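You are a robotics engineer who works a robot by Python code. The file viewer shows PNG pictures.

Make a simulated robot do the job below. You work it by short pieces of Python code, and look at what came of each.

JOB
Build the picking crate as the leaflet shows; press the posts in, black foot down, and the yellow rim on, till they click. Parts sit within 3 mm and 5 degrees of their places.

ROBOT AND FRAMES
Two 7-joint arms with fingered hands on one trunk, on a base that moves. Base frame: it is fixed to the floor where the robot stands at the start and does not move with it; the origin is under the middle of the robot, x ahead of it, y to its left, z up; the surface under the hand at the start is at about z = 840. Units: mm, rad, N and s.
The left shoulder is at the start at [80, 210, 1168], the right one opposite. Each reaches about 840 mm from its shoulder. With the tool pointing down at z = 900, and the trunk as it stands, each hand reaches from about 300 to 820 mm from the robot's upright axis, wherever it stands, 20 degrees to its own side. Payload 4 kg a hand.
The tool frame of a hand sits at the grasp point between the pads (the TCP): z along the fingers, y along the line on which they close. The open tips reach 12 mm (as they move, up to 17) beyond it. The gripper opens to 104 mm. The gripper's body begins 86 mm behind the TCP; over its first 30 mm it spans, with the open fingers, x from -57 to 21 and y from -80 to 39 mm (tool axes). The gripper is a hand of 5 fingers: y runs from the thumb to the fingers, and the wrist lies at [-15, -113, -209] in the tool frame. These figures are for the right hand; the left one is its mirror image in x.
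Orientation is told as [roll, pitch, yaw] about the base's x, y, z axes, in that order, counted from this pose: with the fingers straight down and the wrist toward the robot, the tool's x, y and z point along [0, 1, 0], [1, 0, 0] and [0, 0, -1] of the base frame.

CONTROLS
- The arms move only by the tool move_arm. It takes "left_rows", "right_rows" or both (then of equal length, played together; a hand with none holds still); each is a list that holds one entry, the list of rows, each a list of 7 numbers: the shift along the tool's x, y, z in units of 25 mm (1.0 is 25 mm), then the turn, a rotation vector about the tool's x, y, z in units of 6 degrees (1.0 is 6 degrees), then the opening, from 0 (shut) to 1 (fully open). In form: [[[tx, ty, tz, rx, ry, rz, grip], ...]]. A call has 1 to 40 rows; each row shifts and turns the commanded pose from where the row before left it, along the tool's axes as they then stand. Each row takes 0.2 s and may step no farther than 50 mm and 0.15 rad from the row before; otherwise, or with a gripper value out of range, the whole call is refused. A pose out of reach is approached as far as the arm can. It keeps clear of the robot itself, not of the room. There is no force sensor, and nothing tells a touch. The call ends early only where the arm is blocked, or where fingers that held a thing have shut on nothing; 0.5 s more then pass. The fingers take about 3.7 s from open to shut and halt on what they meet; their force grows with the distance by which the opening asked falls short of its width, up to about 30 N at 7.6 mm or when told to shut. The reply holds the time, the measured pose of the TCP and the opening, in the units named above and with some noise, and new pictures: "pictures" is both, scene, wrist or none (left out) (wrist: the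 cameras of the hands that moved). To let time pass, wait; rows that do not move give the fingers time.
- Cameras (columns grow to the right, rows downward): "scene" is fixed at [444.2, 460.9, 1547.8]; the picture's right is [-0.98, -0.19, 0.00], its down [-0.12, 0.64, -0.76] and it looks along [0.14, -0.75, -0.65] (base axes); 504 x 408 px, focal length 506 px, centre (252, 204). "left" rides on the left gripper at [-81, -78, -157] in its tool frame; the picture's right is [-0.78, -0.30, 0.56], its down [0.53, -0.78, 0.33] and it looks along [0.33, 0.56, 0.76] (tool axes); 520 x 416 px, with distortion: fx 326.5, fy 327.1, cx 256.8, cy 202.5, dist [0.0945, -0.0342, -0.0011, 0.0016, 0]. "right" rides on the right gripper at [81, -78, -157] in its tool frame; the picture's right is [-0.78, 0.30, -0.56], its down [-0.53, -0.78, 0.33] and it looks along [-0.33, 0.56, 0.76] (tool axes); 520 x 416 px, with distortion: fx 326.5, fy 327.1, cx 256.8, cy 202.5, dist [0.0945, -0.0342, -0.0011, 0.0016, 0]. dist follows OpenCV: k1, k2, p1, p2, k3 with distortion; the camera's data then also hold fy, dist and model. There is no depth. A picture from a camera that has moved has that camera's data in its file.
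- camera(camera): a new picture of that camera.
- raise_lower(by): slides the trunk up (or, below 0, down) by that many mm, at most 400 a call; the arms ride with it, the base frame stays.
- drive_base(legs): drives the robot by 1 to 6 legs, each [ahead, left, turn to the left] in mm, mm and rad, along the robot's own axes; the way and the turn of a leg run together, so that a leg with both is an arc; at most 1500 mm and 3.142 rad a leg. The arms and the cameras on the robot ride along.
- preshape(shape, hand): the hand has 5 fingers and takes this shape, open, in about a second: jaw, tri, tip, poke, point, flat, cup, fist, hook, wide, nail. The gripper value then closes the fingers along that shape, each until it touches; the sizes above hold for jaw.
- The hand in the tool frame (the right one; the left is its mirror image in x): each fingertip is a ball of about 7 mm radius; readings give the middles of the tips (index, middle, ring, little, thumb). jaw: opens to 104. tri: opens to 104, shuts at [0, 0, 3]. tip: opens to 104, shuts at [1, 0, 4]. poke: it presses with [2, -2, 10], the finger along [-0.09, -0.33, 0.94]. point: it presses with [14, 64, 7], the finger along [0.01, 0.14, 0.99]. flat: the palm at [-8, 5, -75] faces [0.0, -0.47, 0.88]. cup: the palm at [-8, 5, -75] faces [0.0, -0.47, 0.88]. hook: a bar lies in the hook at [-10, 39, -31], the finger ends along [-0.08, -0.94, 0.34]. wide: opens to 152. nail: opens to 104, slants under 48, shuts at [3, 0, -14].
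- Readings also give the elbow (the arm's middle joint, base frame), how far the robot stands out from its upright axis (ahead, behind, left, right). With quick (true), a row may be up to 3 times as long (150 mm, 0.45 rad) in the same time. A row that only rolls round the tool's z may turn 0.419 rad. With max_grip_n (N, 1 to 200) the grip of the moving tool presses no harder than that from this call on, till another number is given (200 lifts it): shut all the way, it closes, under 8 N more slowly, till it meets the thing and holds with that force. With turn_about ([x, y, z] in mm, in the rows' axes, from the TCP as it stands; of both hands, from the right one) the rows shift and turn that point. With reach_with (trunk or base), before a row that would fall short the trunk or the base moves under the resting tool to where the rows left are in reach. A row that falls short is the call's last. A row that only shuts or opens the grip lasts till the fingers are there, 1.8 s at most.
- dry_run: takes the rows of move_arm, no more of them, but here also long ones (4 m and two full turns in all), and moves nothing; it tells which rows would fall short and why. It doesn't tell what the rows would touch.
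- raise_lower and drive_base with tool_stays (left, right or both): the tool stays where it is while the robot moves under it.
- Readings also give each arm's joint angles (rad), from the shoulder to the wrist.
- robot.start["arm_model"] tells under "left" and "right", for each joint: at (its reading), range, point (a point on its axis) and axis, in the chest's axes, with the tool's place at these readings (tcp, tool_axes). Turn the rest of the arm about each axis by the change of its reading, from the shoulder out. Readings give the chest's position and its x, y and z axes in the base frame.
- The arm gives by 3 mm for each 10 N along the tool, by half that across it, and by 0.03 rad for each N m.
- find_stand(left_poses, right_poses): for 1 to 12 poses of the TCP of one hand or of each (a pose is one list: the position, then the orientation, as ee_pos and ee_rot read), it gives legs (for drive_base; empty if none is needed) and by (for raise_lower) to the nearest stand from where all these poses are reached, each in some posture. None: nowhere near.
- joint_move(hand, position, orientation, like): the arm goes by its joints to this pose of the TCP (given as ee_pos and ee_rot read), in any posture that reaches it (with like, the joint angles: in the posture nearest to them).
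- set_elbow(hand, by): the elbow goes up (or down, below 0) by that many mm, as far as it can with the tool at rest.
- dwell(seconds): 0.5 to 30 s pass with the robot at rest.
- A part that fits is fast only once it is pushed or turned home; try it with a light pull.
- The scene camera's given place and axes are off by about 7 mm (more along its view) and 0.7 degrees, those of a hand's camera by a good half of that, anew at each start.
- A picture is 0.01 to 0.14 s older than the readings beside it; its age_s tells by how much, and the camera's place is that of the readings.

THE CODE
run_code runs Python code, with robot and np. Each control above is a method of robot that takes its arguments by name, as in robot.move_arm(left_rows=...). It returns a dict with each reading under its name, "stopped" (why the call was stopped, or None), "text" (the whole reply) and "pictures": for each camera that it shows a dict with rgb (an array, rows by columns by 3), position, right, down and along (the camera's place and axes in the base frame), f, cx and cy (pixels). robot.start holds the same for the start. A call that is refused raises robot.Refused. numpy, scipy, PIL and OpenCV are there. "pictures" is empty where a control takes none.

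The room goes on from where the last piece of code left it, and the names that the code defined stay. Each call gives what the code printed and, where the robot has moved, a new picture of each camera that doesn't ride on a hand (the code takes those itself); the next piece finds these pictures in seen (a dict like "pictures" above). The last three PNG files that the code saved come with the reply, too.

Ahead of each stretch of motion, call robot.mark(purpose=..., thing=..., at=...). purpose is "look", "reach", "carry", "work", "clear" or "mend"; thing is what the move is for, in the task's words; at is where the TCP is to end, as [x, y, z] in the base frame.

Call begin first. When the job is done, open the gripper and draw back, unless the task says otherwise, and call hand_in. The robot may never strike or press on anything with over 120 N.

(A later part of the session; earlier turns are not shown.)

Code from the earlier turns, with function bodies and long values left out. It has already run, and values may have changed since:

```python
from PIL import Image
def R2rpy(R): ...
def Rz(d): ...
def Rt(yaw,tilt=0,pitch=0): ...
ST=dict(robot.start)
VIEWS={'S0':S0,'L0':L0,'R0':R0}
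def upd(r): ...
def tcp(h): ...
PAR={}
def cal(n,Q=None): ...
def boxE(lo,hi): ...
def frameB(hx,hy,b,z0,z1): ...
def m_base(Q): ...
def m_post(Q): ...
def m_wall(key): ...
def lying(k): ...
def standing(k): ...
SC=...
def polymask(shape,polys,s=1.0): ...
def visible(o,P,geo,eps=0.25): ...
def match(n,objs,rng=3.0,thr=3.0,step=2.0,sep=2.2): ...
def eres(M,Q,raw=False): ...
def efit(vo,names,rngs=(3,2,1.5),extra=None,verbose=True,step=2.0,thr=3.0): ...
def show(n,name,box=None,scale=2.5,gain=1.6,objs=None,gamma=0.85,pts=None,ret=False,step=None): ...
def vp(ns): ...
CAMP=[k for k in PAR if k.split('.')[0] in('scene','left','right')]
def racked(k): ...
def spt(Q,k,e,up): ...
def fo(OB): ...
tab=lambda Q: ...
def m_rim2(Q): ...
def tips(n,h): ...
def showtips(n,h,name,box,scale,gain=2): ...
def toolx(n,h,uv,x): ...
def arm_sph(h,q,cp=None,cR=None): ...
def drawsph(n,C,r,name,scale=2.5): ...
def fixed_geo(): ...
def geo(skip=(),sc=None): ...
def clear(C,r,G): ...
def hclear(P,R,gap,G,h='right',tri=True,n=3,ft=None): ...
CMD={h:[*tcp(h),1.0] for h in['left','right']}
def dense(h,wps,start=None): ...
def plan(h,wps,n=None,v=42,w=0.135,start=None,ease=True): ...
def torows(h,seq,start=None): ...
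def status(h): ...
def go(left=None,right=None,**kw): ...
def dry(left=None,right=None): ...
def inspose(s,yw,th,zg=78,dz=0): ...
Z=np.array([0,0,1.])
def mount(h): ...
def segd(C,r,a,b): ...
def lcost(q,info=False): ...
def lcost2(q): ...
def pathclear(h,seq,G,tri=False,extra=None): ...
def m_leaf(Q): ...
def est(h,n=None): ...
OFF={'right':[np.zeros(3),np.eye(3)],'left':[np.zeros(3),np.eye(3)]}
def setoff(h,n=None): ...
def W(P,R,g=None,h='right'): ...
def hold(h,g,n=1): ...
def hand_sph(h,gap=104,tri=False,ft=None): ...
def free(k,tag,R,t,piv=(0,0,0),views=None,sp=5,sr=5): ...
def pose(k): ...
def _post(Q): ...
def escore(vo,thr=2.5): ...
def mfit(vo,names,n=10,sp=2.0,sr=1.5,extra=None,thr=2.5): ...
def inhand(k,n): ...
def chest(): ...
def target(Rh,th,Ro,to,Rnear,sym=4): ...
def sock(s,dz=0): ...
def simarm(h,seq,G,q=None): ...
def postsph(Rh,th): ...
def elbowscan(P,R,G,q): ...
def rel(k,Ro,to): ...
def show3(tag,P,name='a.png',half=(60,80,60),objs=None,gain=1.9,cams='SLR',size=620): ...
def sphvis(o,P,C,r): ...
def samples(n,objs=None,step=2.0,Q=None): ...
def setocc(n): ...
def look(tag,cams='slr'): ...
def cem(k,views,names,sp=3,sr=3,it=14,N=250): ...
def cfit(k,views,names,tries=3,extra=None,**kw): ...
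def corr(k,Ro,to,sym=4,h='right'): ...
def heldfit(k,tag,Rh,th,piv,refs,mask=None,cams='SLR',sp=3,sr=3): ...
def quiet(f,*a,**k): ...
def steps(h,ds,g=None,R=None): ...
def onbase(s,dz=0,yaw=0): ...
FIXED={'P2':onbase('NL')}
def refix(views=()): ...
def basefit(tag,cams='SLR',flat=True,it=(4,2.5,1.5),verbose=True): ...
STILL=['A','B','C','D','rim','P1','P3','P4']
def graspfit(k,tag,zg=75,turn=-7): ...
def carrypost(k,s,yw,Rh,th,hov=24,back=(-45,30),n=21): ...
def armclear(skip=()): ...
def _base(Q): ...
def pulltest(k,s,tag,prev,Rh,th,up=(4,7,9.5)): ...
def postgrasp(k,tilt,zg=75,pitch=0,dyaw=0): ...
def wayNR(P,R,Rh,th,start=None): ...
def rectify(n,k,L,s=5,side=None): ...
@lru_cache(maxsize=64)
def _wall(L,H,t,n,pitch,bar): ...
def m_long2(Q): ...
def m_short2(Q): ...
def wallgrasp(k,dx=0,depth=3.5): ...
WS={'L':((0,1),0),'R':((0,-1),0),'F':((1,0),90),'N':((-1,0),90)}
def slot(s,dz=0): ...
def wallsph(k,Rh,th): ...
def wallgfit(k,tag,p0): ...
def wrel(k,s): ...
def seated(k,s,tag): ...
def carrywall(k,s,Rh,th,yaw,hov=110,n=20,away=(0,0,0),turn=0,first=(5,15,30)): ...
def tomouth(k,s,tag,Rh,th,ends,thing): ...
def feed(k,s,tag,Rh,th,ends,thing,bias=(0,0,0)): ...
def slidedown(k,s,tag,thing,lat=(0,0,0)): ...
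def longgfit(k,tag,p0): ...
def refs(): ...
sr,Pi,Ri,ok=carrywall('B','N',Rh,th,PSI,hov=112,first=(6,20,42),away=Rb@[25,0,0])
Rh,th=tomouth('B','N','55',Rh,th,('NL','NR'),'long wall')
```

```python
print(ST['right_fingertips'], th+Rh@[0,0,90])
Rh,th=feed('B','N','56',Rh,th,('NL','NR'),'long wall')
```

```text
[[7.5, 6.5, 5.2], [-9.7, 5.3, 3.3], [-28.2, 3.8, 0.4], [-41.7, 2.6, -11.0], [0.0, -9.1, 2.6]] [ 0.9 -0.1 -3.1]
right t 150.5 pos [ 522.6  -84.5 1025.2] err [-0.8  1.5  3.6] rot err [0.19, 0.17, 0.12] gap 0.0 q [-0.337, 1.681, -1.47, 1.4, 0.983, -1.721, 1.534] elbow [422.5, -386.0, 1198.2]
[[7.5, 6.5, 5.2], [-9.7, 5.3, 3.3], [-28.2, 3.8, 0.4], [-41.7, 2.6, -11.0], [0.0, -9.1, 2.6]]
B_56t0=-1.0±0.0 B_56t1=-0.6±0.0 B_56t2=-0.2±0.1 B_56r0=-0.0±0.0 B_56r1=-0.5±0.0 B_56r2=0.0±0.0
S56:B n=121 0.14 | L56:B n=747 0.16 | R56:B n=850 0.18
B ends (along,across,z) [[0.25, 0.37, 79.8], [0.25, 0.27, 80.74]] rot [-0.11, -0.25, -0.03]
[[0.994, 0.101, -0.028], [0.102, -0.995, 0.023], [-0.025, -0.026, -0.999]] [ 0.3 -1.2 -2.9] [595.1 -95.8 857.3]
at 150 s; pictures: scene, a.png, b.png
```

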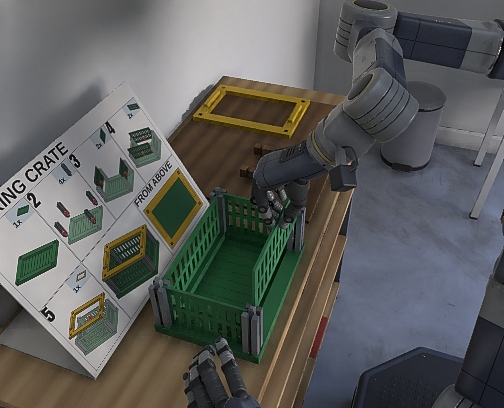

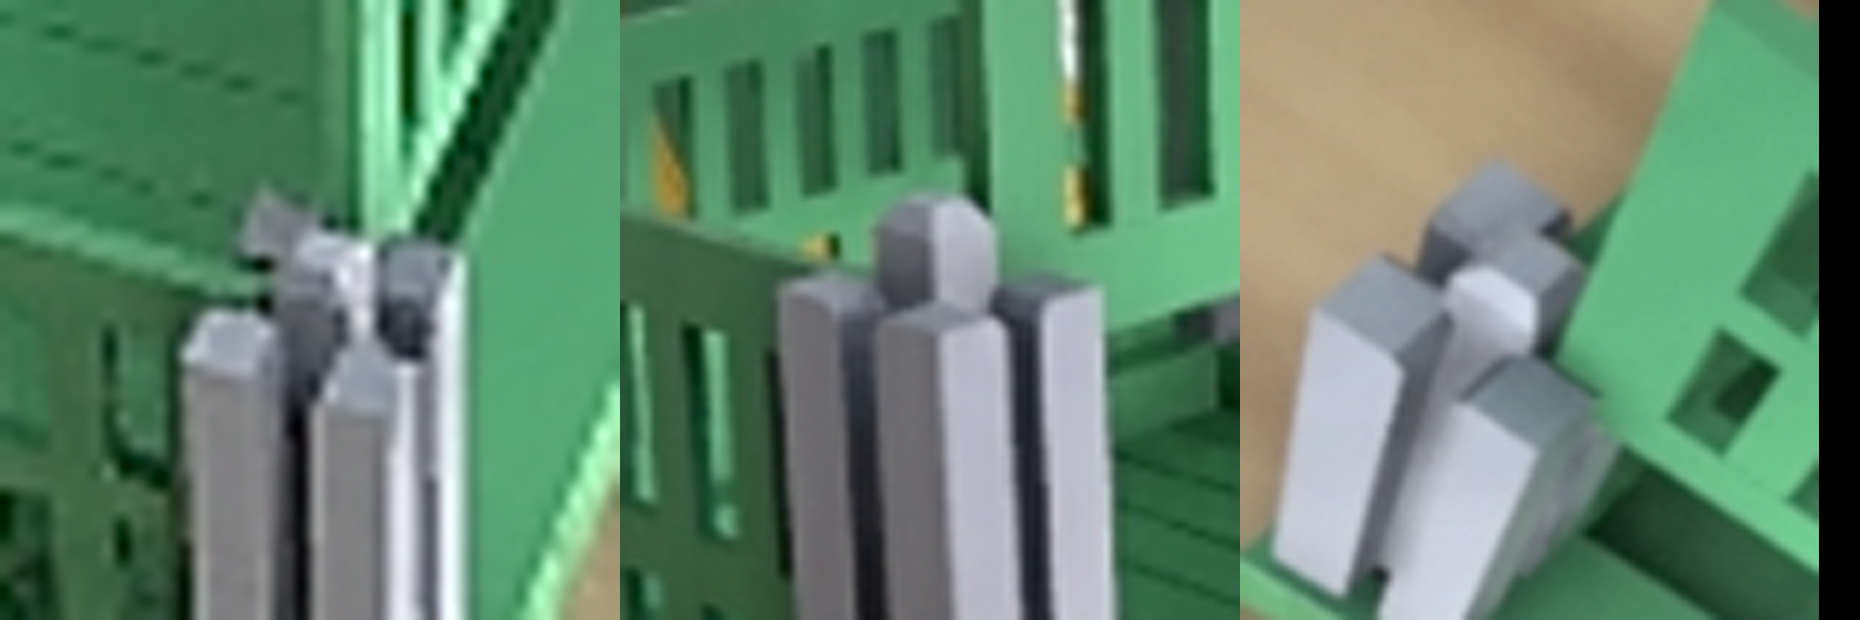

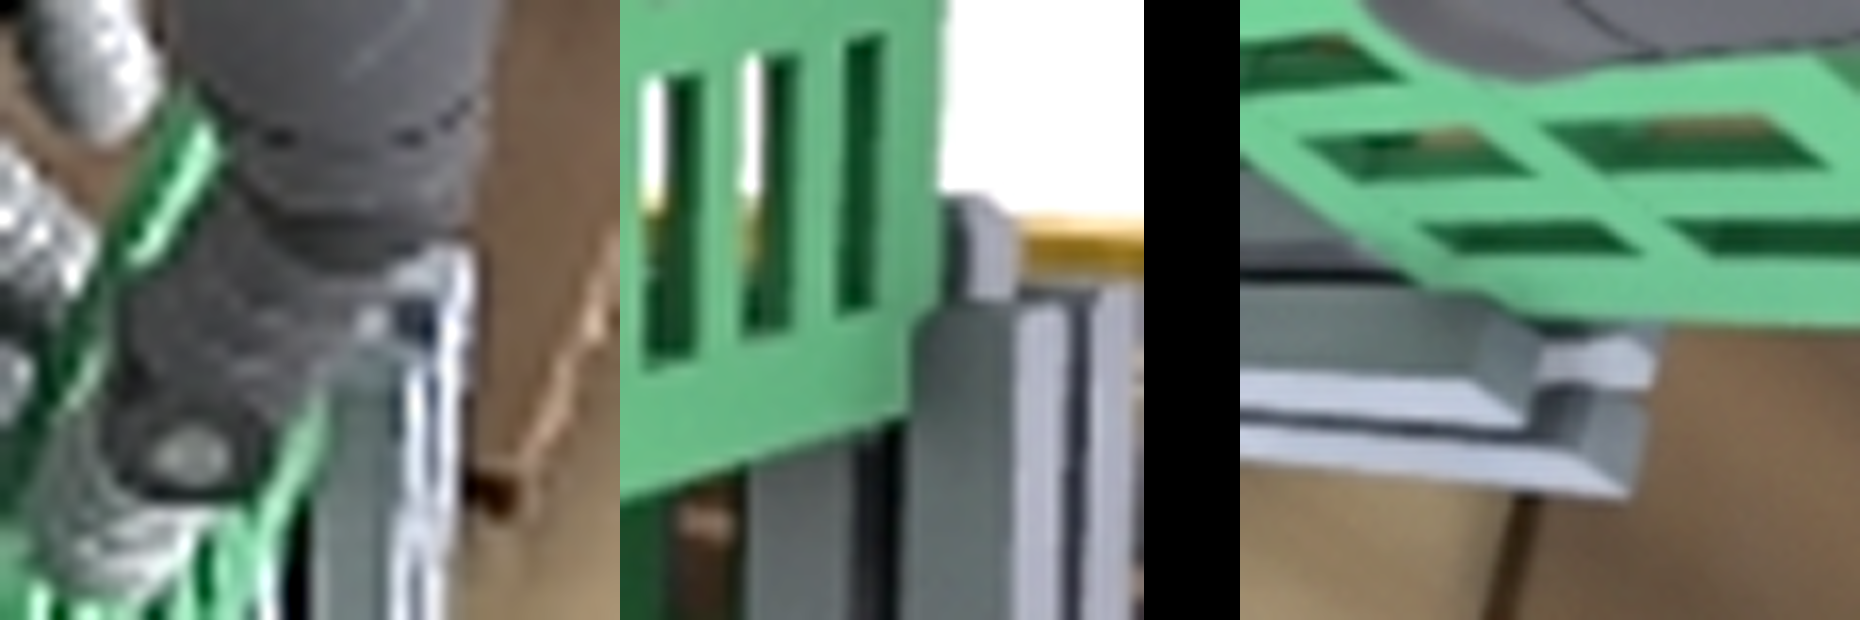

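```python
z=slidedown('B','N','57','long wall',(0,0,0));print(z)
```

```text
right t 152.4 pos [522.1 -85.9 942. ] err [-1.3  0.1  1.4] rot err [0.19, 0.17, 0.12] gap 0.0 q [-0.332, 1.541, -1.6, 1.417, 0.874, -1.606, 1.632] elbow [422.3, -389.1, 1159.9]
[[7.5, 6.5, 5.2], [-9.7, 5.3, 3.3], [-28.2, 3.8, 0.4], [-41.7, 2.6, -11.0], [0.0, -8.3, 3.2]]
B_57t0=-0.2±0.0 B_57t1=0.2±0.0 B_57t2=-0.2±0.1 B_57r0=0.0±0.0 B_57r1=0.1±0.0 B_57r2=-0.0±0.0
S57:B n=73 0.15 | L57:B n=565 0.15 | R57:B n=809 0.18
B ends (along,across,z) [[0.18, 0.33, -0.18], [0.18, 0.28, -0.23]] rot [0.1, 0.01, -0.01]
[595.2 -95.8 857.3]
-0.20602031951580102
at 152 s; pictures: scene, a.png
```

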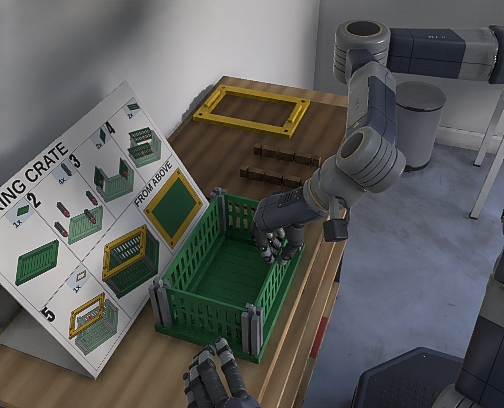

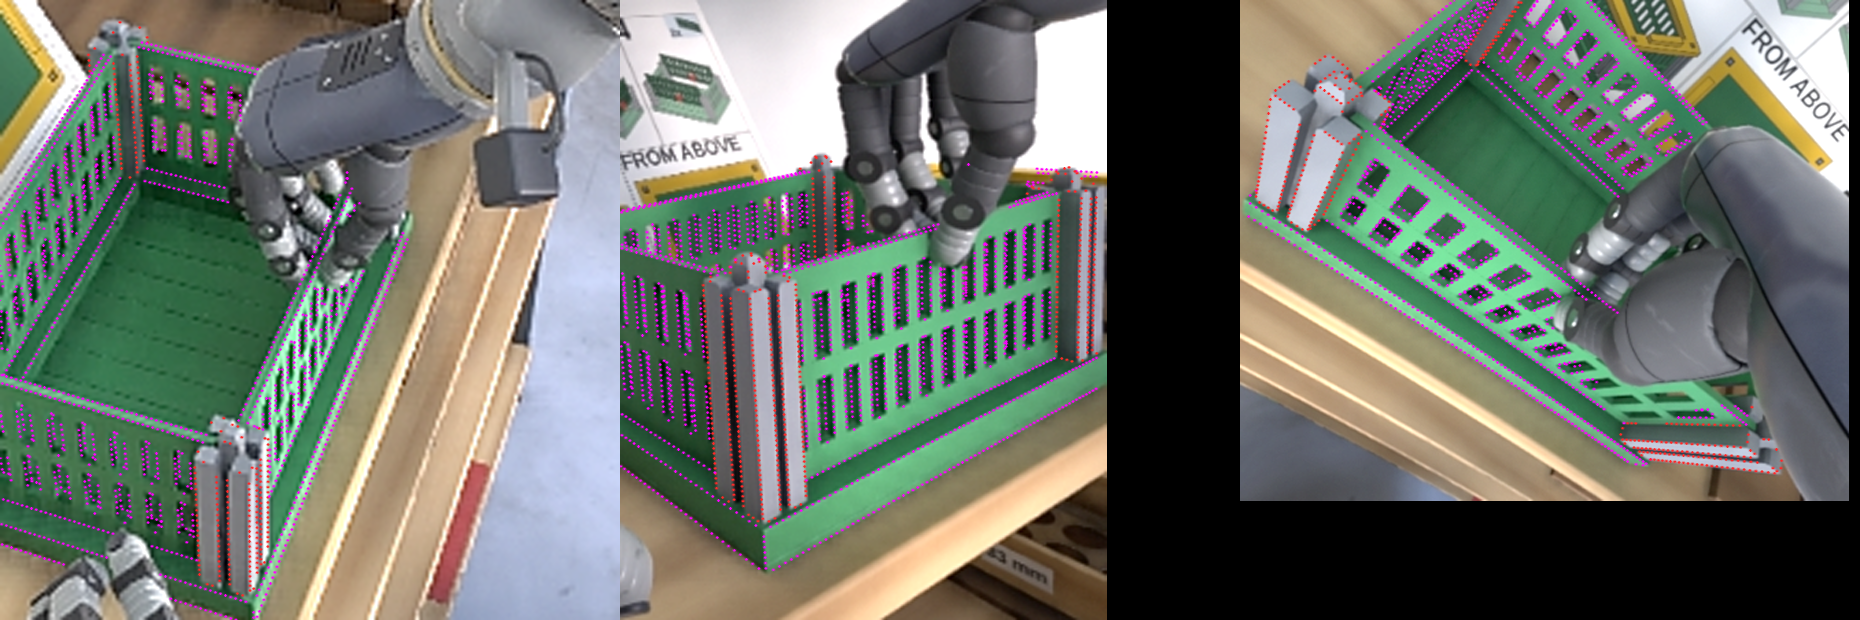

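```python
FIXED['B']=onbase(WS['N'][0],0,WS['N'][1]);refix()
print([np.round(j['range'],2).tolist() for j in robot.start['arm_model']['right']['joints']] if 'joints' in robot.start['arm_model']['right'] else robot.start['arm_model']['right'])
Rr,tr=pose('rim');print(Rr.round(3),tr,STILL,OFF['right'][0]);print({k:ST[k] for k in ST if k not in('pictures','text')})
G=geo()
for nm,loc,yaw in[('a',(76.5,0,0),80.4),('b',(76.5,0,0),-99.6),('c',(-76.5,0,0),-99.6),('d',(0,116.5,0),-9.6)]:
    P=tr+Rr@np.array(loc,float);P[2]=860
    sr=plan('right',[(CMD['right'][0]+50*Z,None,30),W(P+[-30,60,110],Rt(yaw*0.8),55),W(P+50*Z,Rt(yaw),55),W(P,Rt(yaw),55)])
    print(nm,P.round(1),len(sr),dry(right=sr))
```

```text
{'at': [1.17373, 0.9451, -0.47525, 1.95215, 0.93654, -2.01428, -0.00384], 'range': [[-1.8675, 1.8675], [-1.15192, 2.16421], [-2.56563, 2.56563], [0.03491, 2.56563], [-2.86234, 2.86234], [-2.00713, 2.00713], [-3.00197, 3.00197]], 'point': [[76.8, -208.0, 70.6], [77.0, -208.1, 0.6], [105.3, -275.5, -51.9], [159.0, -426.6, -188.9], [192.7, -410.7, -98.2], [286.5, -411.0, 83.0], [328.8, -411.1, 27.2]], 'axis': [[0.0026, -0.0016, -1.0], [-0.9222, -0.3867, -0.0018], [0.315, -0.7485, -0.5836], [-0.7173, -0.5904, 0.37], [0.4596, -0.0018, 0.8881], [-0.0032, -1.0, -0.0004], [0.605, -0.0017, -0.7962]], 'slides': [False, False, False, False, False, False, False], 'tcp': [400.8, -396.5, -125.8], 'tool_axes': [[0.0001, 1.0, -0.002], [1.0, -0.0001, 0.004], [0.004, -0.002, -1.0]]}
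[[ 0.2 -1.   0. ]
 [ 1.   0.2  0. ]
 [ 0.   0.   1. ]] [ 676.9 -672.4  860. ] ['rim'] [-2.3  2.9  2. ]
{'stopped': None, 'time_s': 152.4, 'left_ee_pos': [521.2, 150.2, 972.6], 'left_ee_rot': [-0.8, -0.784, -0.351], 'left_finger_gap': 103.6, 'left_shape': 'jaw', 'left_fingertips': [[-6.6, 57.5, 3.3], [11.7, 59.5, 4.3], [28.4, 59.5, -0.3], [42.8, 57.2, -19.0], [0.4, -59.1, 2.4]], 'left_joint angles': [1.363, 0.545, -0.243, 1.271, 1.813, -1.901, -0.787], 'left_elbow': [239.0, 125.7, 901.2], 'right_ee_pos': [522.1, -85.9, 942.0], 'right_ee_rot': [-0.023, -0.026, -0.058], 'right_finger_gap': 0.0, 'right_shape': 'jaw', 'right_fingertips': [[7.5, 6.5, 5.2], [-9.7, 5.3, 3.3], [-28.2, 3.8, 0.4], [-41.7, 2.6, -11.0], [0.0, -8.3, 3.2]], 'right_joint angles': [-0.332, 1.541, -1.6, 1.417, 0.874, -1.606, 1.632], 'right_elbow': [422.3, -389.1, 1159.9], 'trunk travel left (down, up)': [-543.0, 297.0], 'robot x, y, heading': [85.4, -199.6, -0.168], 'stands out': [464.0, 270.0, 661.0, 290.0], 'chest position': [83.9, -196.6, 1168.1], 'chest axes': [[0.986, -0.1669, -0.0021], [0.1669, 0.986, -0.0017], [0.0024, 0.0014, 1.0]], 'arm_model': {'left': {'at': [-0.49585, 1.44513, -0.10542, 1.10916, -0.22899, -1.97606, 0.38624], 'range': [[-1.8675, 1.8675], [-1.15192, 2.16421], [-2.56563, 2.56563], [0.03491, 2.56563], [-2.86234, 2.86234], [-2.00713, 2.00713], [-3.00197, 3.00197]], 'point': [[76.8, 212.0, 70.0], [77.0, 211.9, 0.0], [155.5, 169.4, -11.0], [337.7, 73.2, -56.5], [364.8, 47.2, 34.1], [454.6, -23.1, 203.3], [496.9, -23.2, 147.5]], 'axis': [[-0.0026, 0.0016, 1.0], [-0.4757, -0.8796, 0.0002], [-0.873, 0.4722, 0.1223], [-0.4844, -0.8686, -0.1043], [-0.4399, 0.3449, -0.8292], [-0.3, -0.9267, -0.2262], [-0.6044, 0.0012, 0.7966]], 'slides': [False, False, False, False, False, False, False], 'tcp':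 [568.7, -38.4, -5.5], 'tool_axes': [[-0.0001, 1.0, -0.0016], [1.0, 0.0001, 0.0033], [0.0033, -0.0016, -1.0]]}, 'right': {'at': [1.17373, 0.9451, -0.47525, 1.95215, 0.93654, -2.01428, -0.00384], 'range': [[-1.8675, 1.8675], [-1.15192, 2.16421], [-2.56563, 2.56563], [0.03491, 2.56563], [-2.86234, 2.86234], [-2.00713, 2.00713], [-3.00197, 3.00197]], 'point': [[76.8, -208.0, 70.6], [77.0, -208.1, 0.6], [105.3, -275.5, -51.9], [159.0, -426.6, -188.9], [192.7, -410.7, -98.2], [286.5, -411.0, 83.0], [328.8, -411.1, 27.2]], 'axis': [[0.0026, -0.0016, -1.0], [-0.9222, -0.3867, -0.0018], [0.315, -0.7485, -0.5836], [-0.7173, -0.5904, 0.37], [0.4596, -0.0018, 0.8881], [-0.0032, -1.0, -0.0004], [0.605, -0.0017, -0.7962]], 'slides': [False, False, False, False, False, False, False], 'tcp': [400.8, -396.5, -125.8], 'tool_axes': [[0.0001, 1.0, -0.002], [1.0, -0.0001, 0.004], [0.004, -0.002, -1.0]]}}, "left joints allow a turn about the tool's z of": [0.873, -3.84], "right joints allow a turn about the tool's z of": [1.396, -2.967]}
a [ 689.6 -597.   860. ] 19 right hand would fall short: row 16, 17 (row 16: joint 4 at its end (1 is at the shoulder); short by 15.0 mm and 0.035 rad; no clear posture reaches the last pose from here; it does with the base 100.0 mm ahead and 0.0 to the left; it does with the tool turned by [-0.087, -0.524, 0.0] rad about the base axes; with reach_with the robot looks for a place from which the rows are in reach)
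b [ 689.6 -597.   860. ] 19 every row is in reach
c [ 664.2 -747.9  860. ] 22 every row is in reach
d [ 562.  -653.1  860. ] 19 every row is in reach
at 152 s; pictures: scene
```

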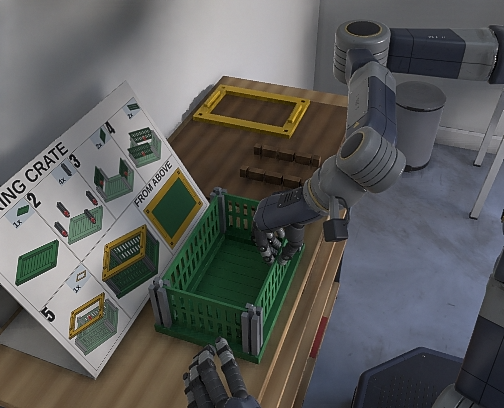

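```python
Rr,tr=pose('rim');yr=np.degrees(np.arctan2(Rr[1,0],Rr[0,0]));print(yr,{k:round(PAR[k],2) for k in('su','sv','rb','ri','rh','rs','zb')})
Rg=Rt(yr-180);Pg=tr+Rr@[76.5,0,0]+Rg@[3,0,0];Pg[2]=860
P0=CMD['right'][0];st=[P0,CMD['right'][1],1.0]
wps=[(P0+[0,-4,48],None,104),(P0+[15,-130,85],Rt(-28),90),W(Pg+[-45,110,115],Rt(-85),60),W(Pg+45*Z,Rg,48)]
sr=plan('right',wps,start=st,v=46);print(len(sr))
G=geo()
print(pathclear('right',sr[1:],G,tri=True));print(simarm('right',sr[1:],G));print(dry(right=sr+[(sr[-1][0]-45*Z,sr[-1][1],.4)]))
print(hclear(*tcp('right'),104,geo(['B'])))
for s in sr: print(s[0].round(0),np.degrees(R2rpy(s[1])).round(0),round(s[2]*104))
```

```text
80.44150148965264 {'su': np.float64(150.1), 'sv': np.float64(230.25), 'rb': np.float64(14.98), 'ri': np.float64(12.13), 'rh': np.float64(11.6), 'rs': np.float64(9.89), 'zb': np.float64(848.44)}
17
[('rim', (35, 15, 69)), ('board', (43, 15, 69)), ('table', (51, 15, 69)), ('P4', (57, 3, 69)), ('room', (58, 15, 4))]
((131, 'room', 15, 17), array([ 0.1,  1.5, -1.9,  0.4,  1.2, -1.6,  1.9]), array([ 404.8, -524.5, 1161.2]))
every row is in reach
[('C', (69, 58)), ('P4', (75, 55)), ('A', (78, 58))]
[523. -87. 962.] [-1. -2. -3.] 104
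[524. -95. 996.] [-1. -2. -6.] 102
[ 527. -128. 1012.] [ -1.  -1. -14.] 98
[ 532. -170. 1021.] [ -0.  -1. -20.] 94
[ 538. -213. 1026.] [ -0.  -0. -27.] 90
[ 546. -249. 1025.] [ -0.  -0. -35.] 86
[ 557. -285. 1021.] [ -0.  -0. -42.] 83
[ 572. -321. 1016.] [ -0.  -0. -49.] 79
[ 587. -357. 1010.] [  0.  -0. -57.] 75
[ 604. -392. 1001.] [  0.  -0. -64.] 71
[ 621. -427.  992.] [  0.  -0. -71.] 67
[ 638. -462.  982.] [  0.  -0. -79.] 63
[ 653. -497.  971.] [  0.  -0. -86.] 59
[ 667. -533.  952.] [  0.  -0. -91.] 55
[ 681. -568.  929.] [  0.  -0. -95.] 52
[ 690. -589.  912.] [  0.  -0. -98.] 49
[ 695. -600.  903.] [   0.   -0. -100.] 48
at 152 s; pictures: scene
```

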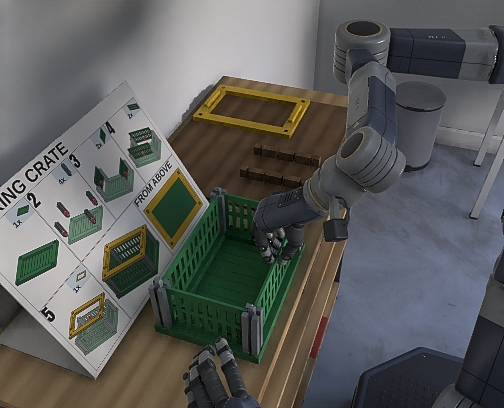

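```python
robot.mark(purpose='clear',thing='long wall',at=CMD['right'][0].tolist())
r=upd(robot.preshape(shape='tri',hand='right'));CMD['right'][2]=1.0;print(r['stopped'],ST['right_finger_gap'],ST['right_fingertips'],ST['right_ee_pos'])
assert ST['right_finger_gap']>60
robot.mark(purpose='reach',thing='yellow rim',at=sr[-1][0].tolist())
go(right=sr);print(ST['right_fingertips'],ST['chest position'],ST['left_ee_pos'])
look('58');show('R58','a.png',None,2.5);show('S58','b.png',(150,20,400,220),4)
```

```text
None 97.5 [[8.2, 56.2, 3.9], [-9.1, 53.8, 6.3], [-25.3, -6.9, -53.4], [-34.9, -9.1, -59.8], [-0.1, -54.8, 3.5]] [521.4, -84.1, 942.7]
right t 157.4 pos [ 692.3 -598.8  903.9] err [-2.6  1.6  0.9] rot err [0.22, 0.37, 0.06] gap 47.2 q [0.164, 1.531, -1.812, 0.442, 1.155, -1.618, 1.864] elbow [399.3, -536.7, 1160.0]
[[8.0, 30.4, 3.7], [-8.6, 30.7, 4.0], [-25.3, -7.2, -56.3], [-36.0, -7.8, -61.8], [-0.3, -31.2, 3.3]] [84.1, -198.0, 1168.3] [521.2, 150.0, 972.7]
at 157 s; pictures: scene, a.png, b.png
```

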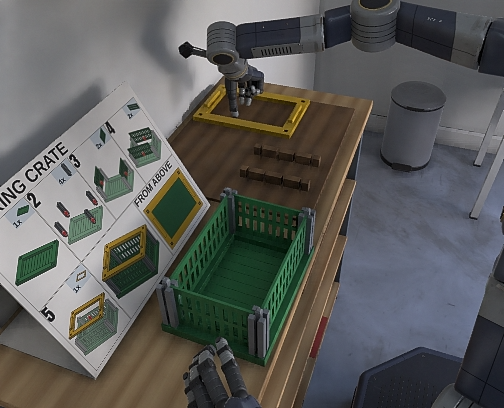

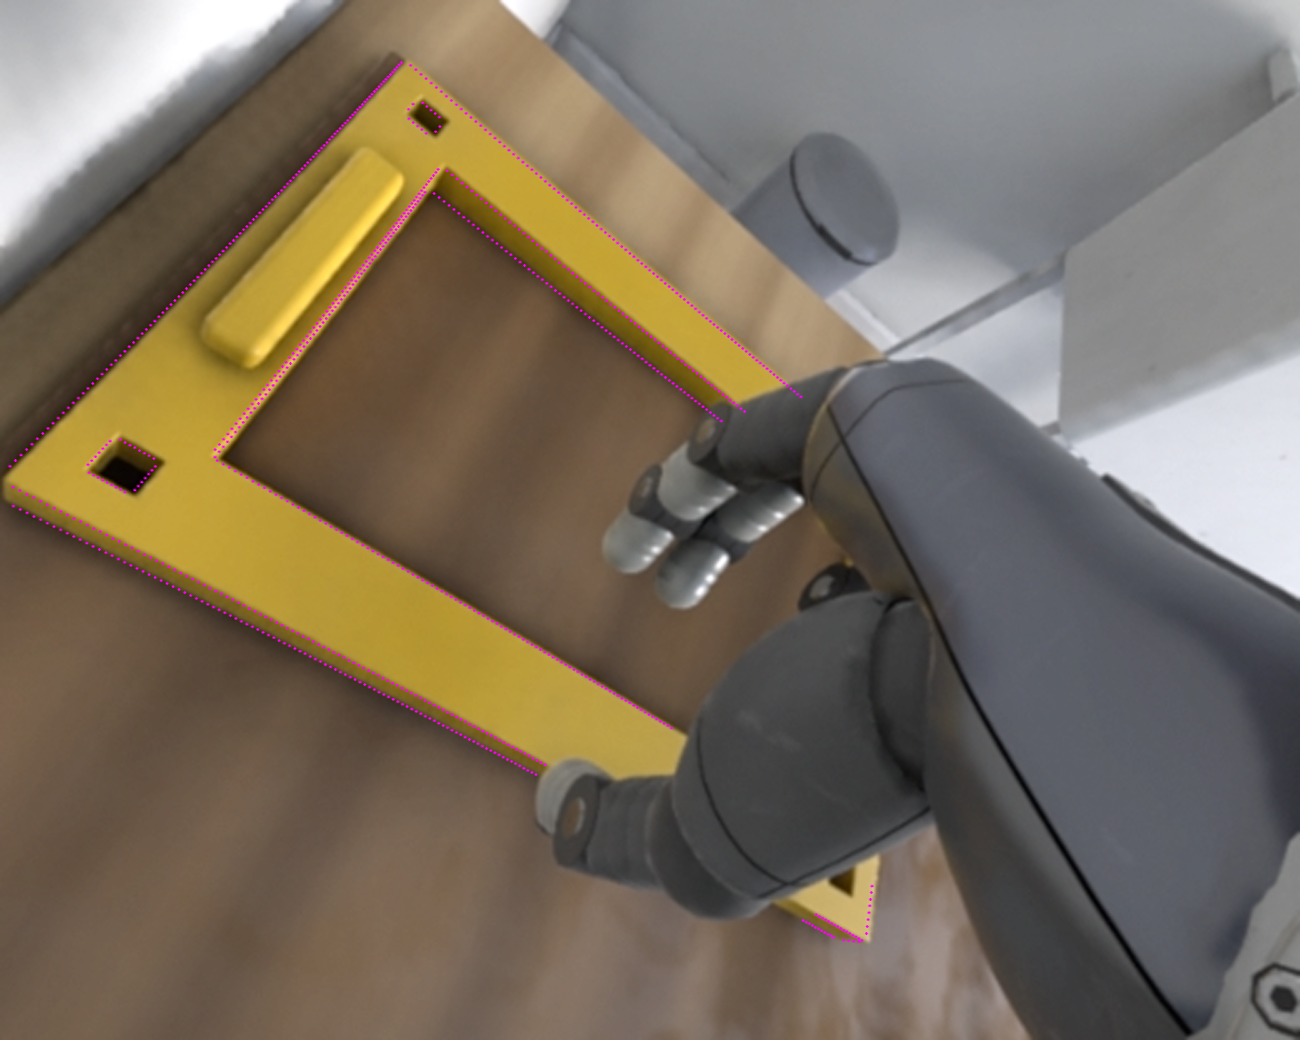

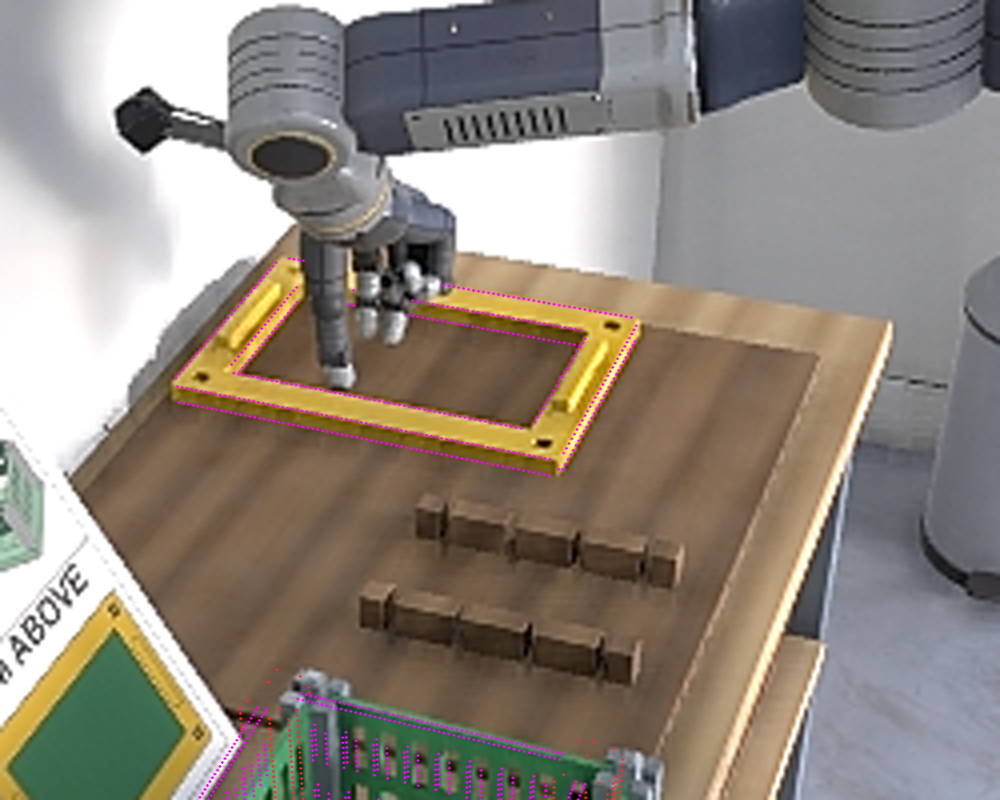

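```python
quiet(basefit,'58','SL');print('base',pose('base')[1],np.degrees(np.arctan2(pose('base')[0][1,0],pose('base')[0][0,0])))
for k,s in(('B','N'),('A','F'),('C','R'),('D','L')):
    keep=SC[k];nm=free(k,'58',*slot(s),(0,0,45),sp=2,sr=1);efit({c+'58':[k] for c in'SL'},nm,(2,1.5),verbose=False);wrel(k,s);SC[k]=keep
refix(['S58','L58','R58'])
efit({'R58':['rim']},vp(['R58']),(4,2.5,1.5))
tm,Rm=mount('right');Q=dict(PAR)
for k in CAMP: Q[k]=0
p=cal('R58',Q);R2=p['R']@Rm.T;P2=p['position']-R2@tm
P1,R1=tcp('right');print('reading',P1,np.degrees(R2rpy(R1)).round(2).tolist(),'vision',P2,np.degrees(R2rpy(R2)).round(2).tolist(),'cmd',CMD['right'][0],np.degrees(R2rpy(CMD['right'][1])).round(2).tolist())
ft=np.array(ST['right_fingertips'])
show('R58','a.png',(0,0,400,400),3.5,pts=P2+ft[[0,1,4]]@R2.T)
show3('58',pose('base')[1]+50*Z,'b.png',half=(170,170),cams='SL',size=800,objs=[])
```

```text
base [595.7 -96.1 857.3] -9.020911636628536
B ends (along,across,z) [[0.92, 0.03, -2.04], [0.9, -0.29, 0.77]] rot [0.27, -0.74, -0.08]
A ends (along,across,z) [[2.3, 0.89, -3.29], [2.28, -1.18, -1.11]] rot [-1.23, -0.57, -0.55]
C ends (along,across,z) [[0.78, 0.53, -1.23], [0.74, -2.8, -2.0]] rot [0.45, 0.32, -1.39]
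D ends (along,across,z) [[5.85, -3.89, -5.43], [5.82, -6.47, -4.19]] rot [0.01, -0.52, -1.08]

R58:rim n=720 0.17
reading [ 692.3 -598.8  903.9] [-0.34, 0.06, -99.47] vision [ 693.4 -598.6  903.8] [-0.36, 0.17, -99.47] cmd [ 694.9 -600.4  903. ] [0.06, -0.1, -99.52]
at 157 s; pictures: a.png, b.png
```

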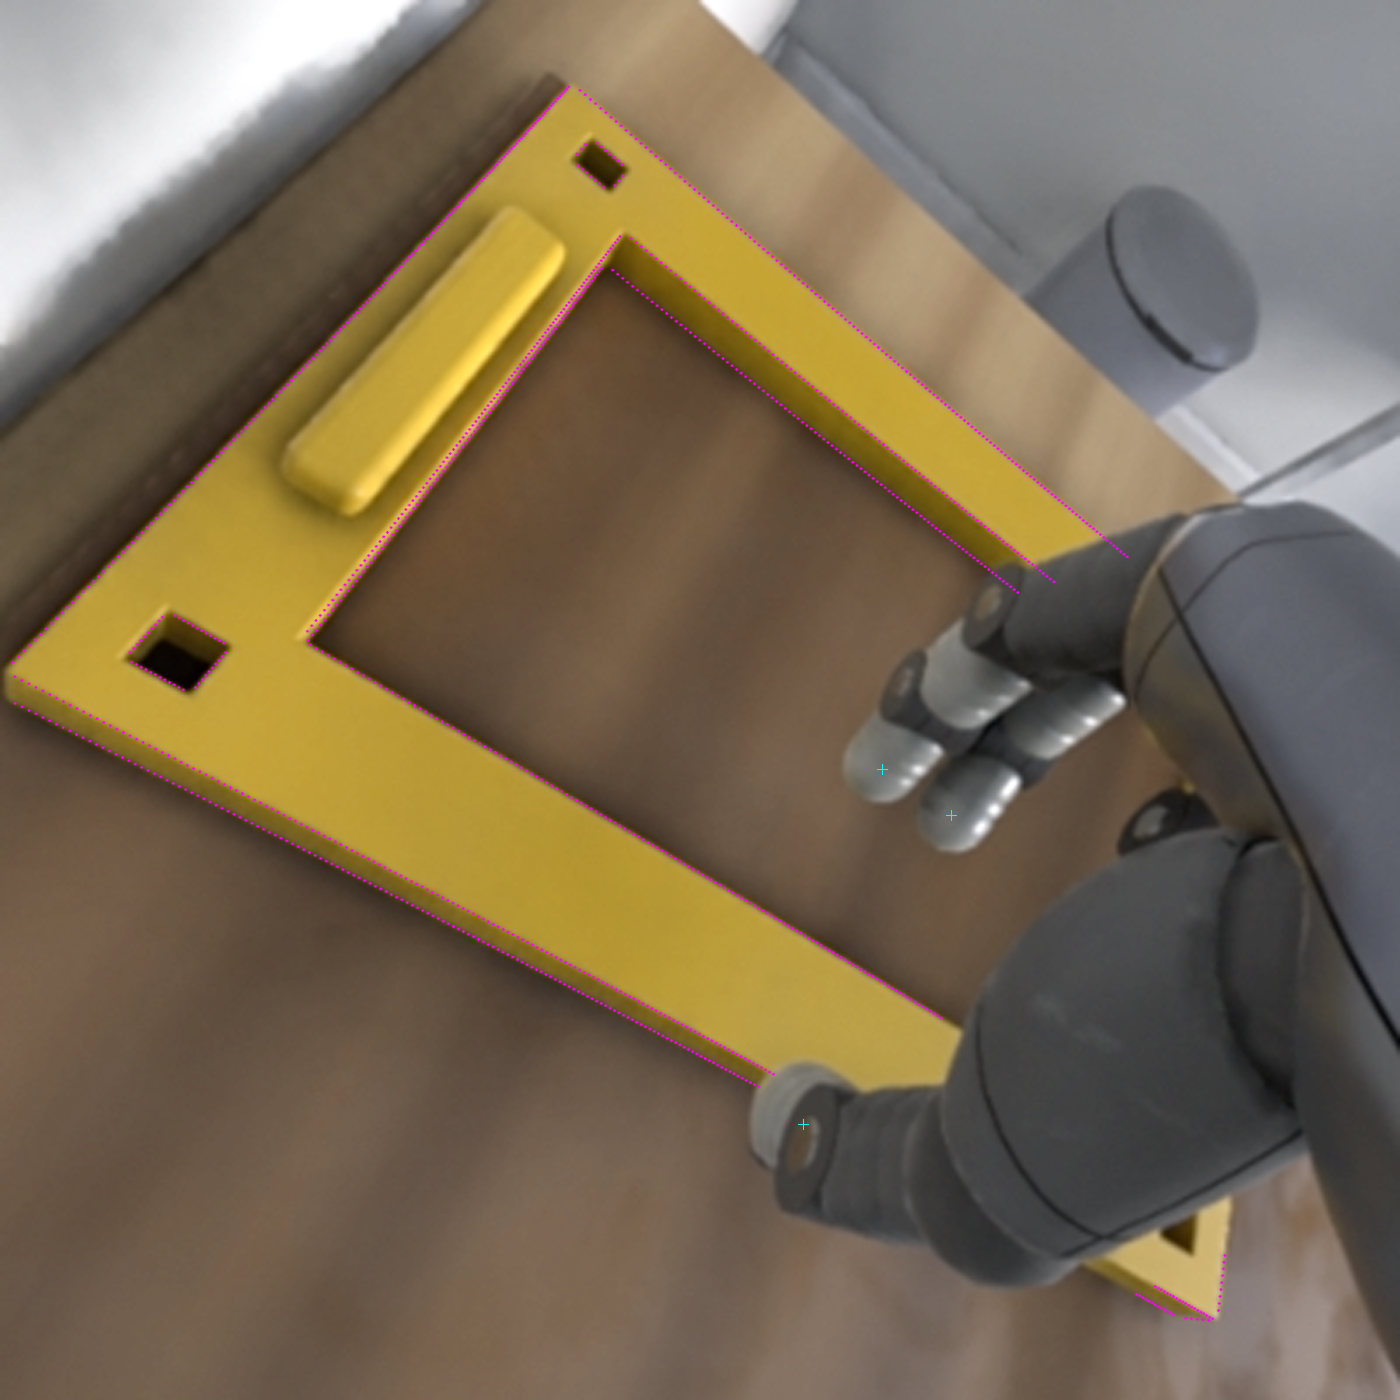

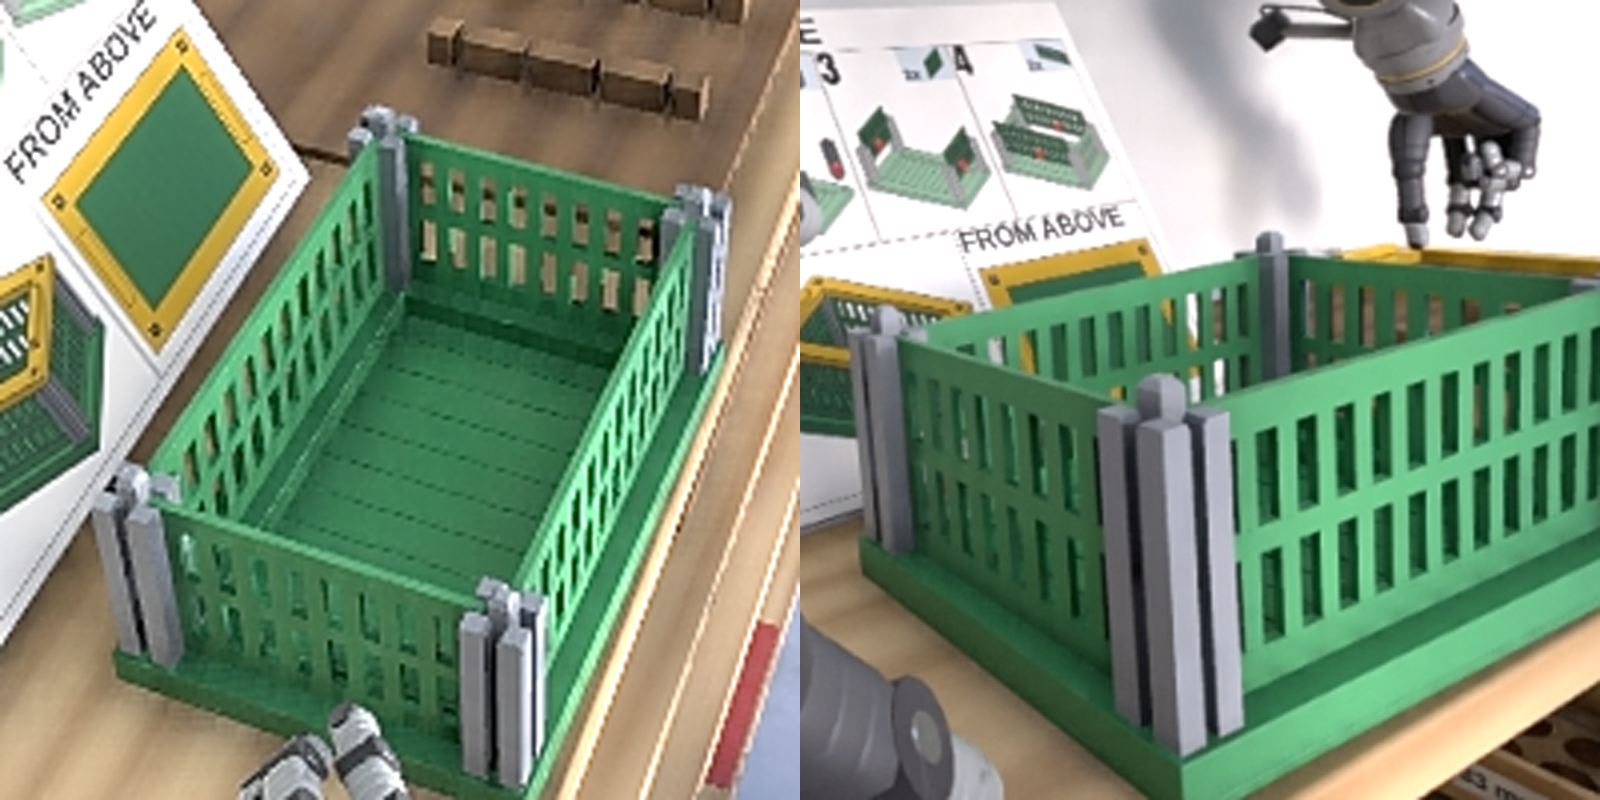

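```python
for a in vp(['L58','S58']): PAR[a]=0
for a,b in zip(vp(['L58']),vp(['L57'])): PAR[a]=PAR[b]
R57,t57=VIEWS['S57']['sc']['base'][1](PAR);print(t57)
ims=[np.hstack([show(c+t,None,box,sc,1.8,[],ret=True) for t in('57','58')]) for c,box,sc in(('S',(130,170,340,380),4),('L',None,1.7))]
Image.fromarray(ims[0]).save('a.png');Image.fromarray(ims[1]).save('b.png')
print([ (n,VIEWS[n]['sc']['base'][1](PAR)[1].round(1).tolist()) for n in VIEWS if n[0]=='S' and 'sc' in VIEWS[n] and 'base' in VIEWS[n]['sc']][:3])
```

```text
[595.2 -95.8 857.3]
[('S0', [592.8, -97.3, 857.3]), ('S1', [592.8, -97.3, 857.3]), ('S2', [592.8, -97.3, 857.3])]
at 157 s; pictures: a.png, b.png
```

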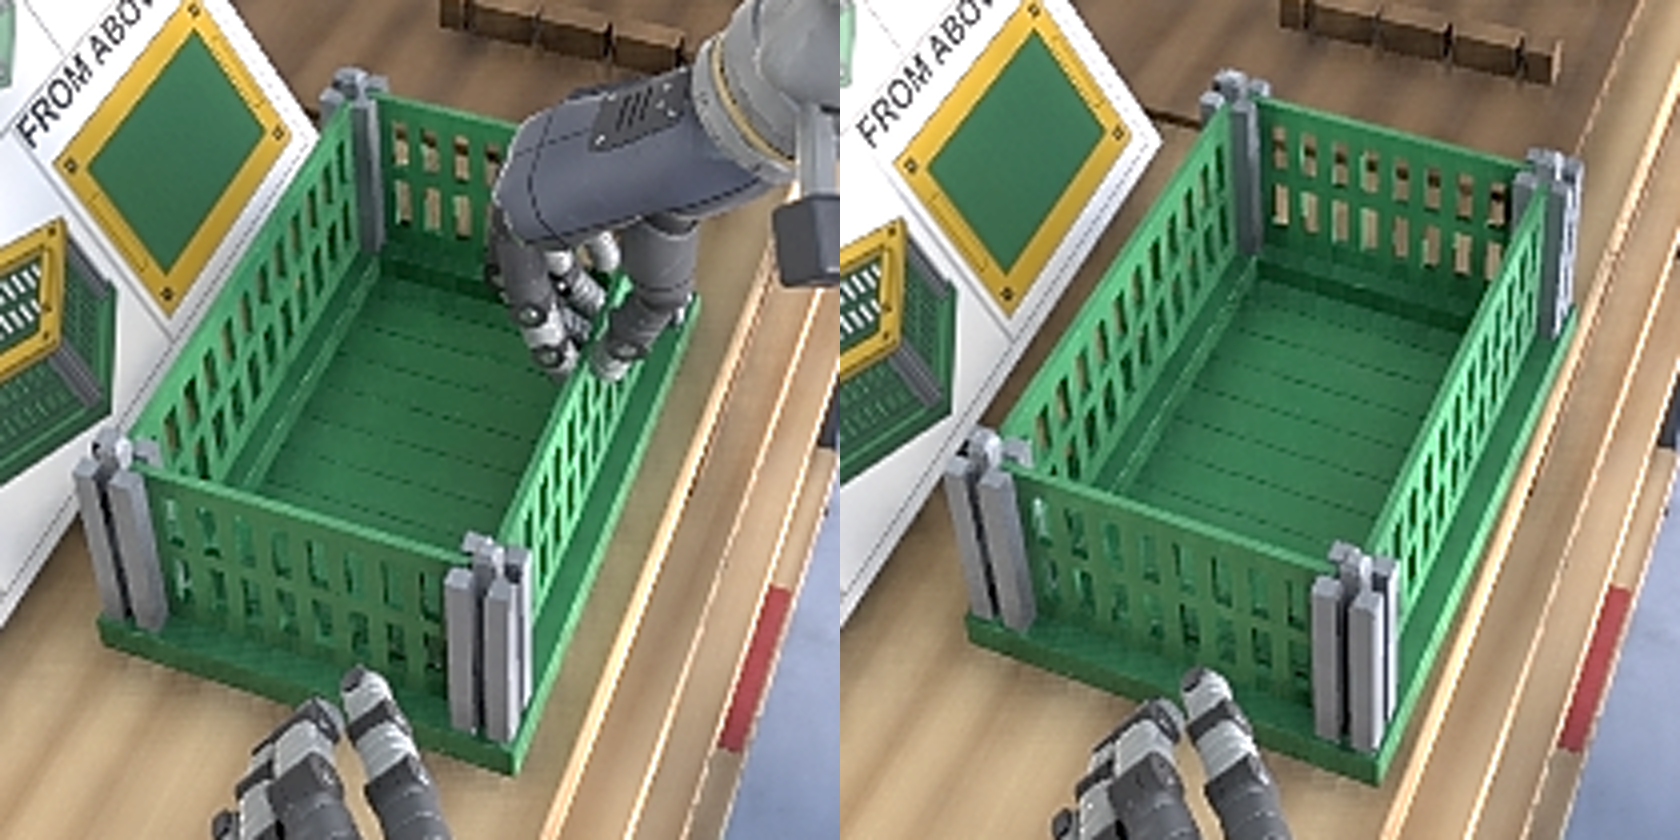

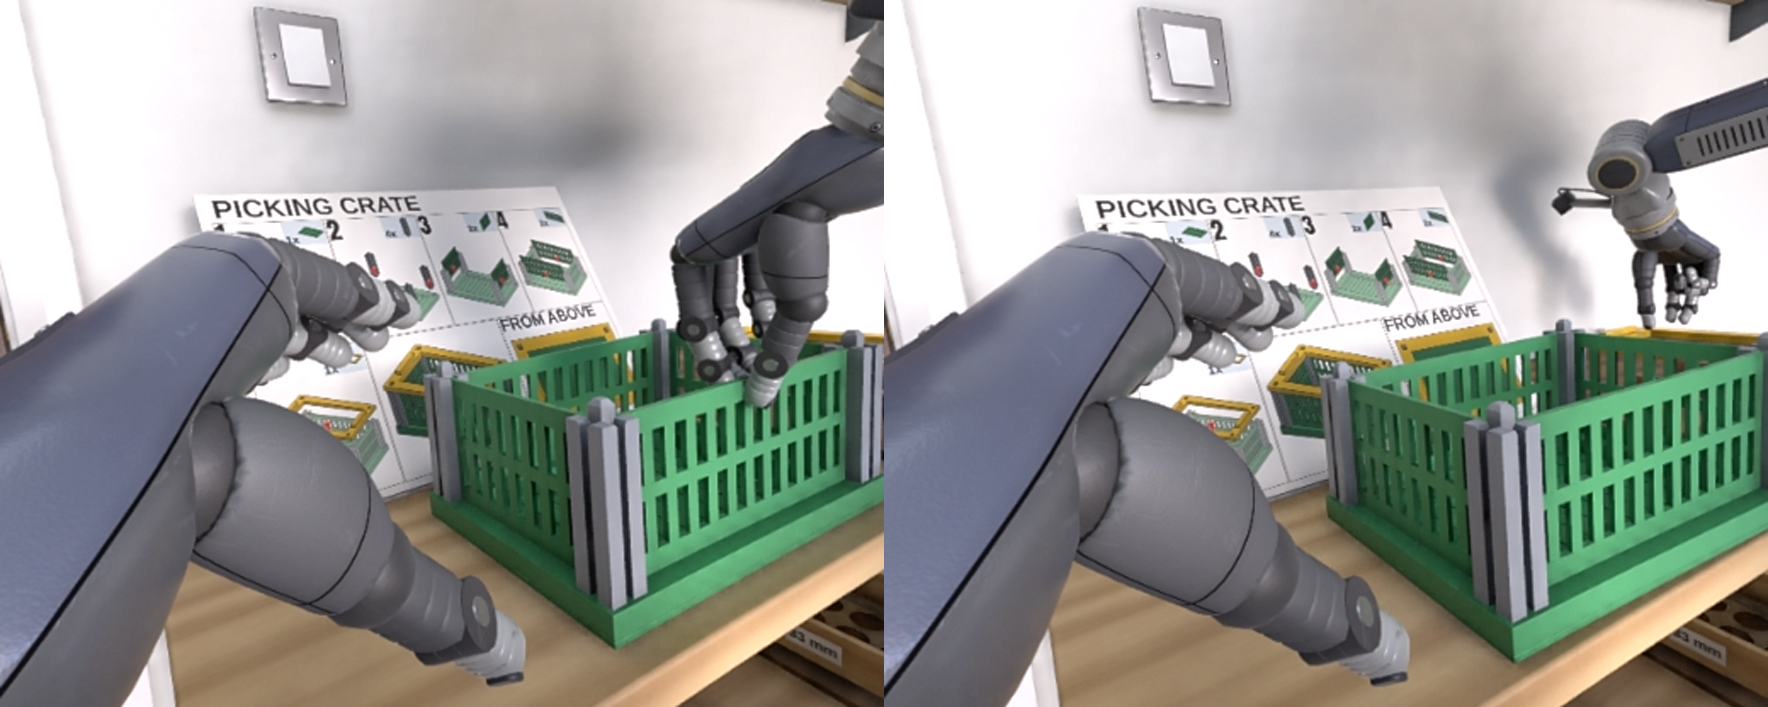

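```python
y57=np.degrees(np.arctan2(R57[1,0],R57[0,0]))
nm=free('base','58',Rz(y57-2.2),t57+R57@[-15.5,-1,0],sp=4,sr=2);refix(['S58','L58','R58']);nm=[nm[0],nm[1],nm[5]]
print(cem('base',['S58','L58'],nm,sp=3,sr=1))
efit({c+'58':['base',*FIXED] for c in'SL'},nm,(3,2,1.5),verbose=False)
basefit('58','SL');Rc,tc=pose('base');yc=np.degrees(np.arctan2(Rc[1,0],Rc[0,0]));print('base',tc,yc,'shift',(tc-t57)@R57)
for k,s in(('B','N'),('A','F'),('C','R'),('D','L')):
    keep=SC[k];nm=free(k,'58',*slot(s),(0,0,45),sp=2,sr=1);efit({c+'58':[k] for c in'SL'},nm,(2,1.5),verbose=False);wrel(k,s);SC[k]=keep
refix(['S58','L58','R58'])
print('near corners u',[((tc+Rc@[-90,e*130,0])@Rz(-9.4))[0] for e in(-1,1)])
show3('58',tc+50*Z,'b.png',half=(170,170),cams='SL',size=900)
```

```text
(np.float64(65.08005865680502), array([ 1.3, -0.9,  0.5]))
base_58t0=0.0±0.1 base_58t1=-0.2±0.1 base_58r2=-0.0±0.0
S58:base n=222 0.25 | S58:rim n=247 0.13 | S58:P1 n=49 0.13 | S58:P2 n=83 0.09 | S58:P3 n=90 0.15 | S58:P4 n=32 0.20 | S58:A n=127 0.16 | S58:B n=99 0.12 | S58:C n=79 0.18 | S58:D n=169 0.16 | L58:base n=250 0.21 | L58:rim n=48 0.45 | L58:P1 n=76 0.27 | L58:P2 n=397 0.11 | L58:P3 n=101 0.24 | L58:P4 n=38 0.39 | L58:A n=201 0.32 | L58:B n=655 0.14 | L58:C n=108 0.41 | L58:D n=210 0.21
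base [580.8 -95.4 857.3] -11.003846571416052 shift [-14.3  -1.9   0. ]
B ends (along,across,z) [[-0.47, -0.33, -0.09], [-0.47, -0.27, -0.36]] rot [-0.08, 0.07, 0.02]
A ends (along,across,z) [[0.18, 0.2, 0.16], [0.18, -1.05, -0.67]] rot [-0.2, 0.22, -0.33]
C ends (along,across,z) [[-0.2, -0.07, 0.02], [-0.2, -0.62, -0.12]] rot [0.11, 0.06, -0.23]
D ends (along,across,z) [[-0.09, 0.2, 0.36], [-0.09, 0.31, -0.01]] rot [0.03, 0.16, 0.05]
near corners u [np.float64(494.9645003963212), np.float64(502.2415748299528)]
at 157 s; pictures: b.png
```

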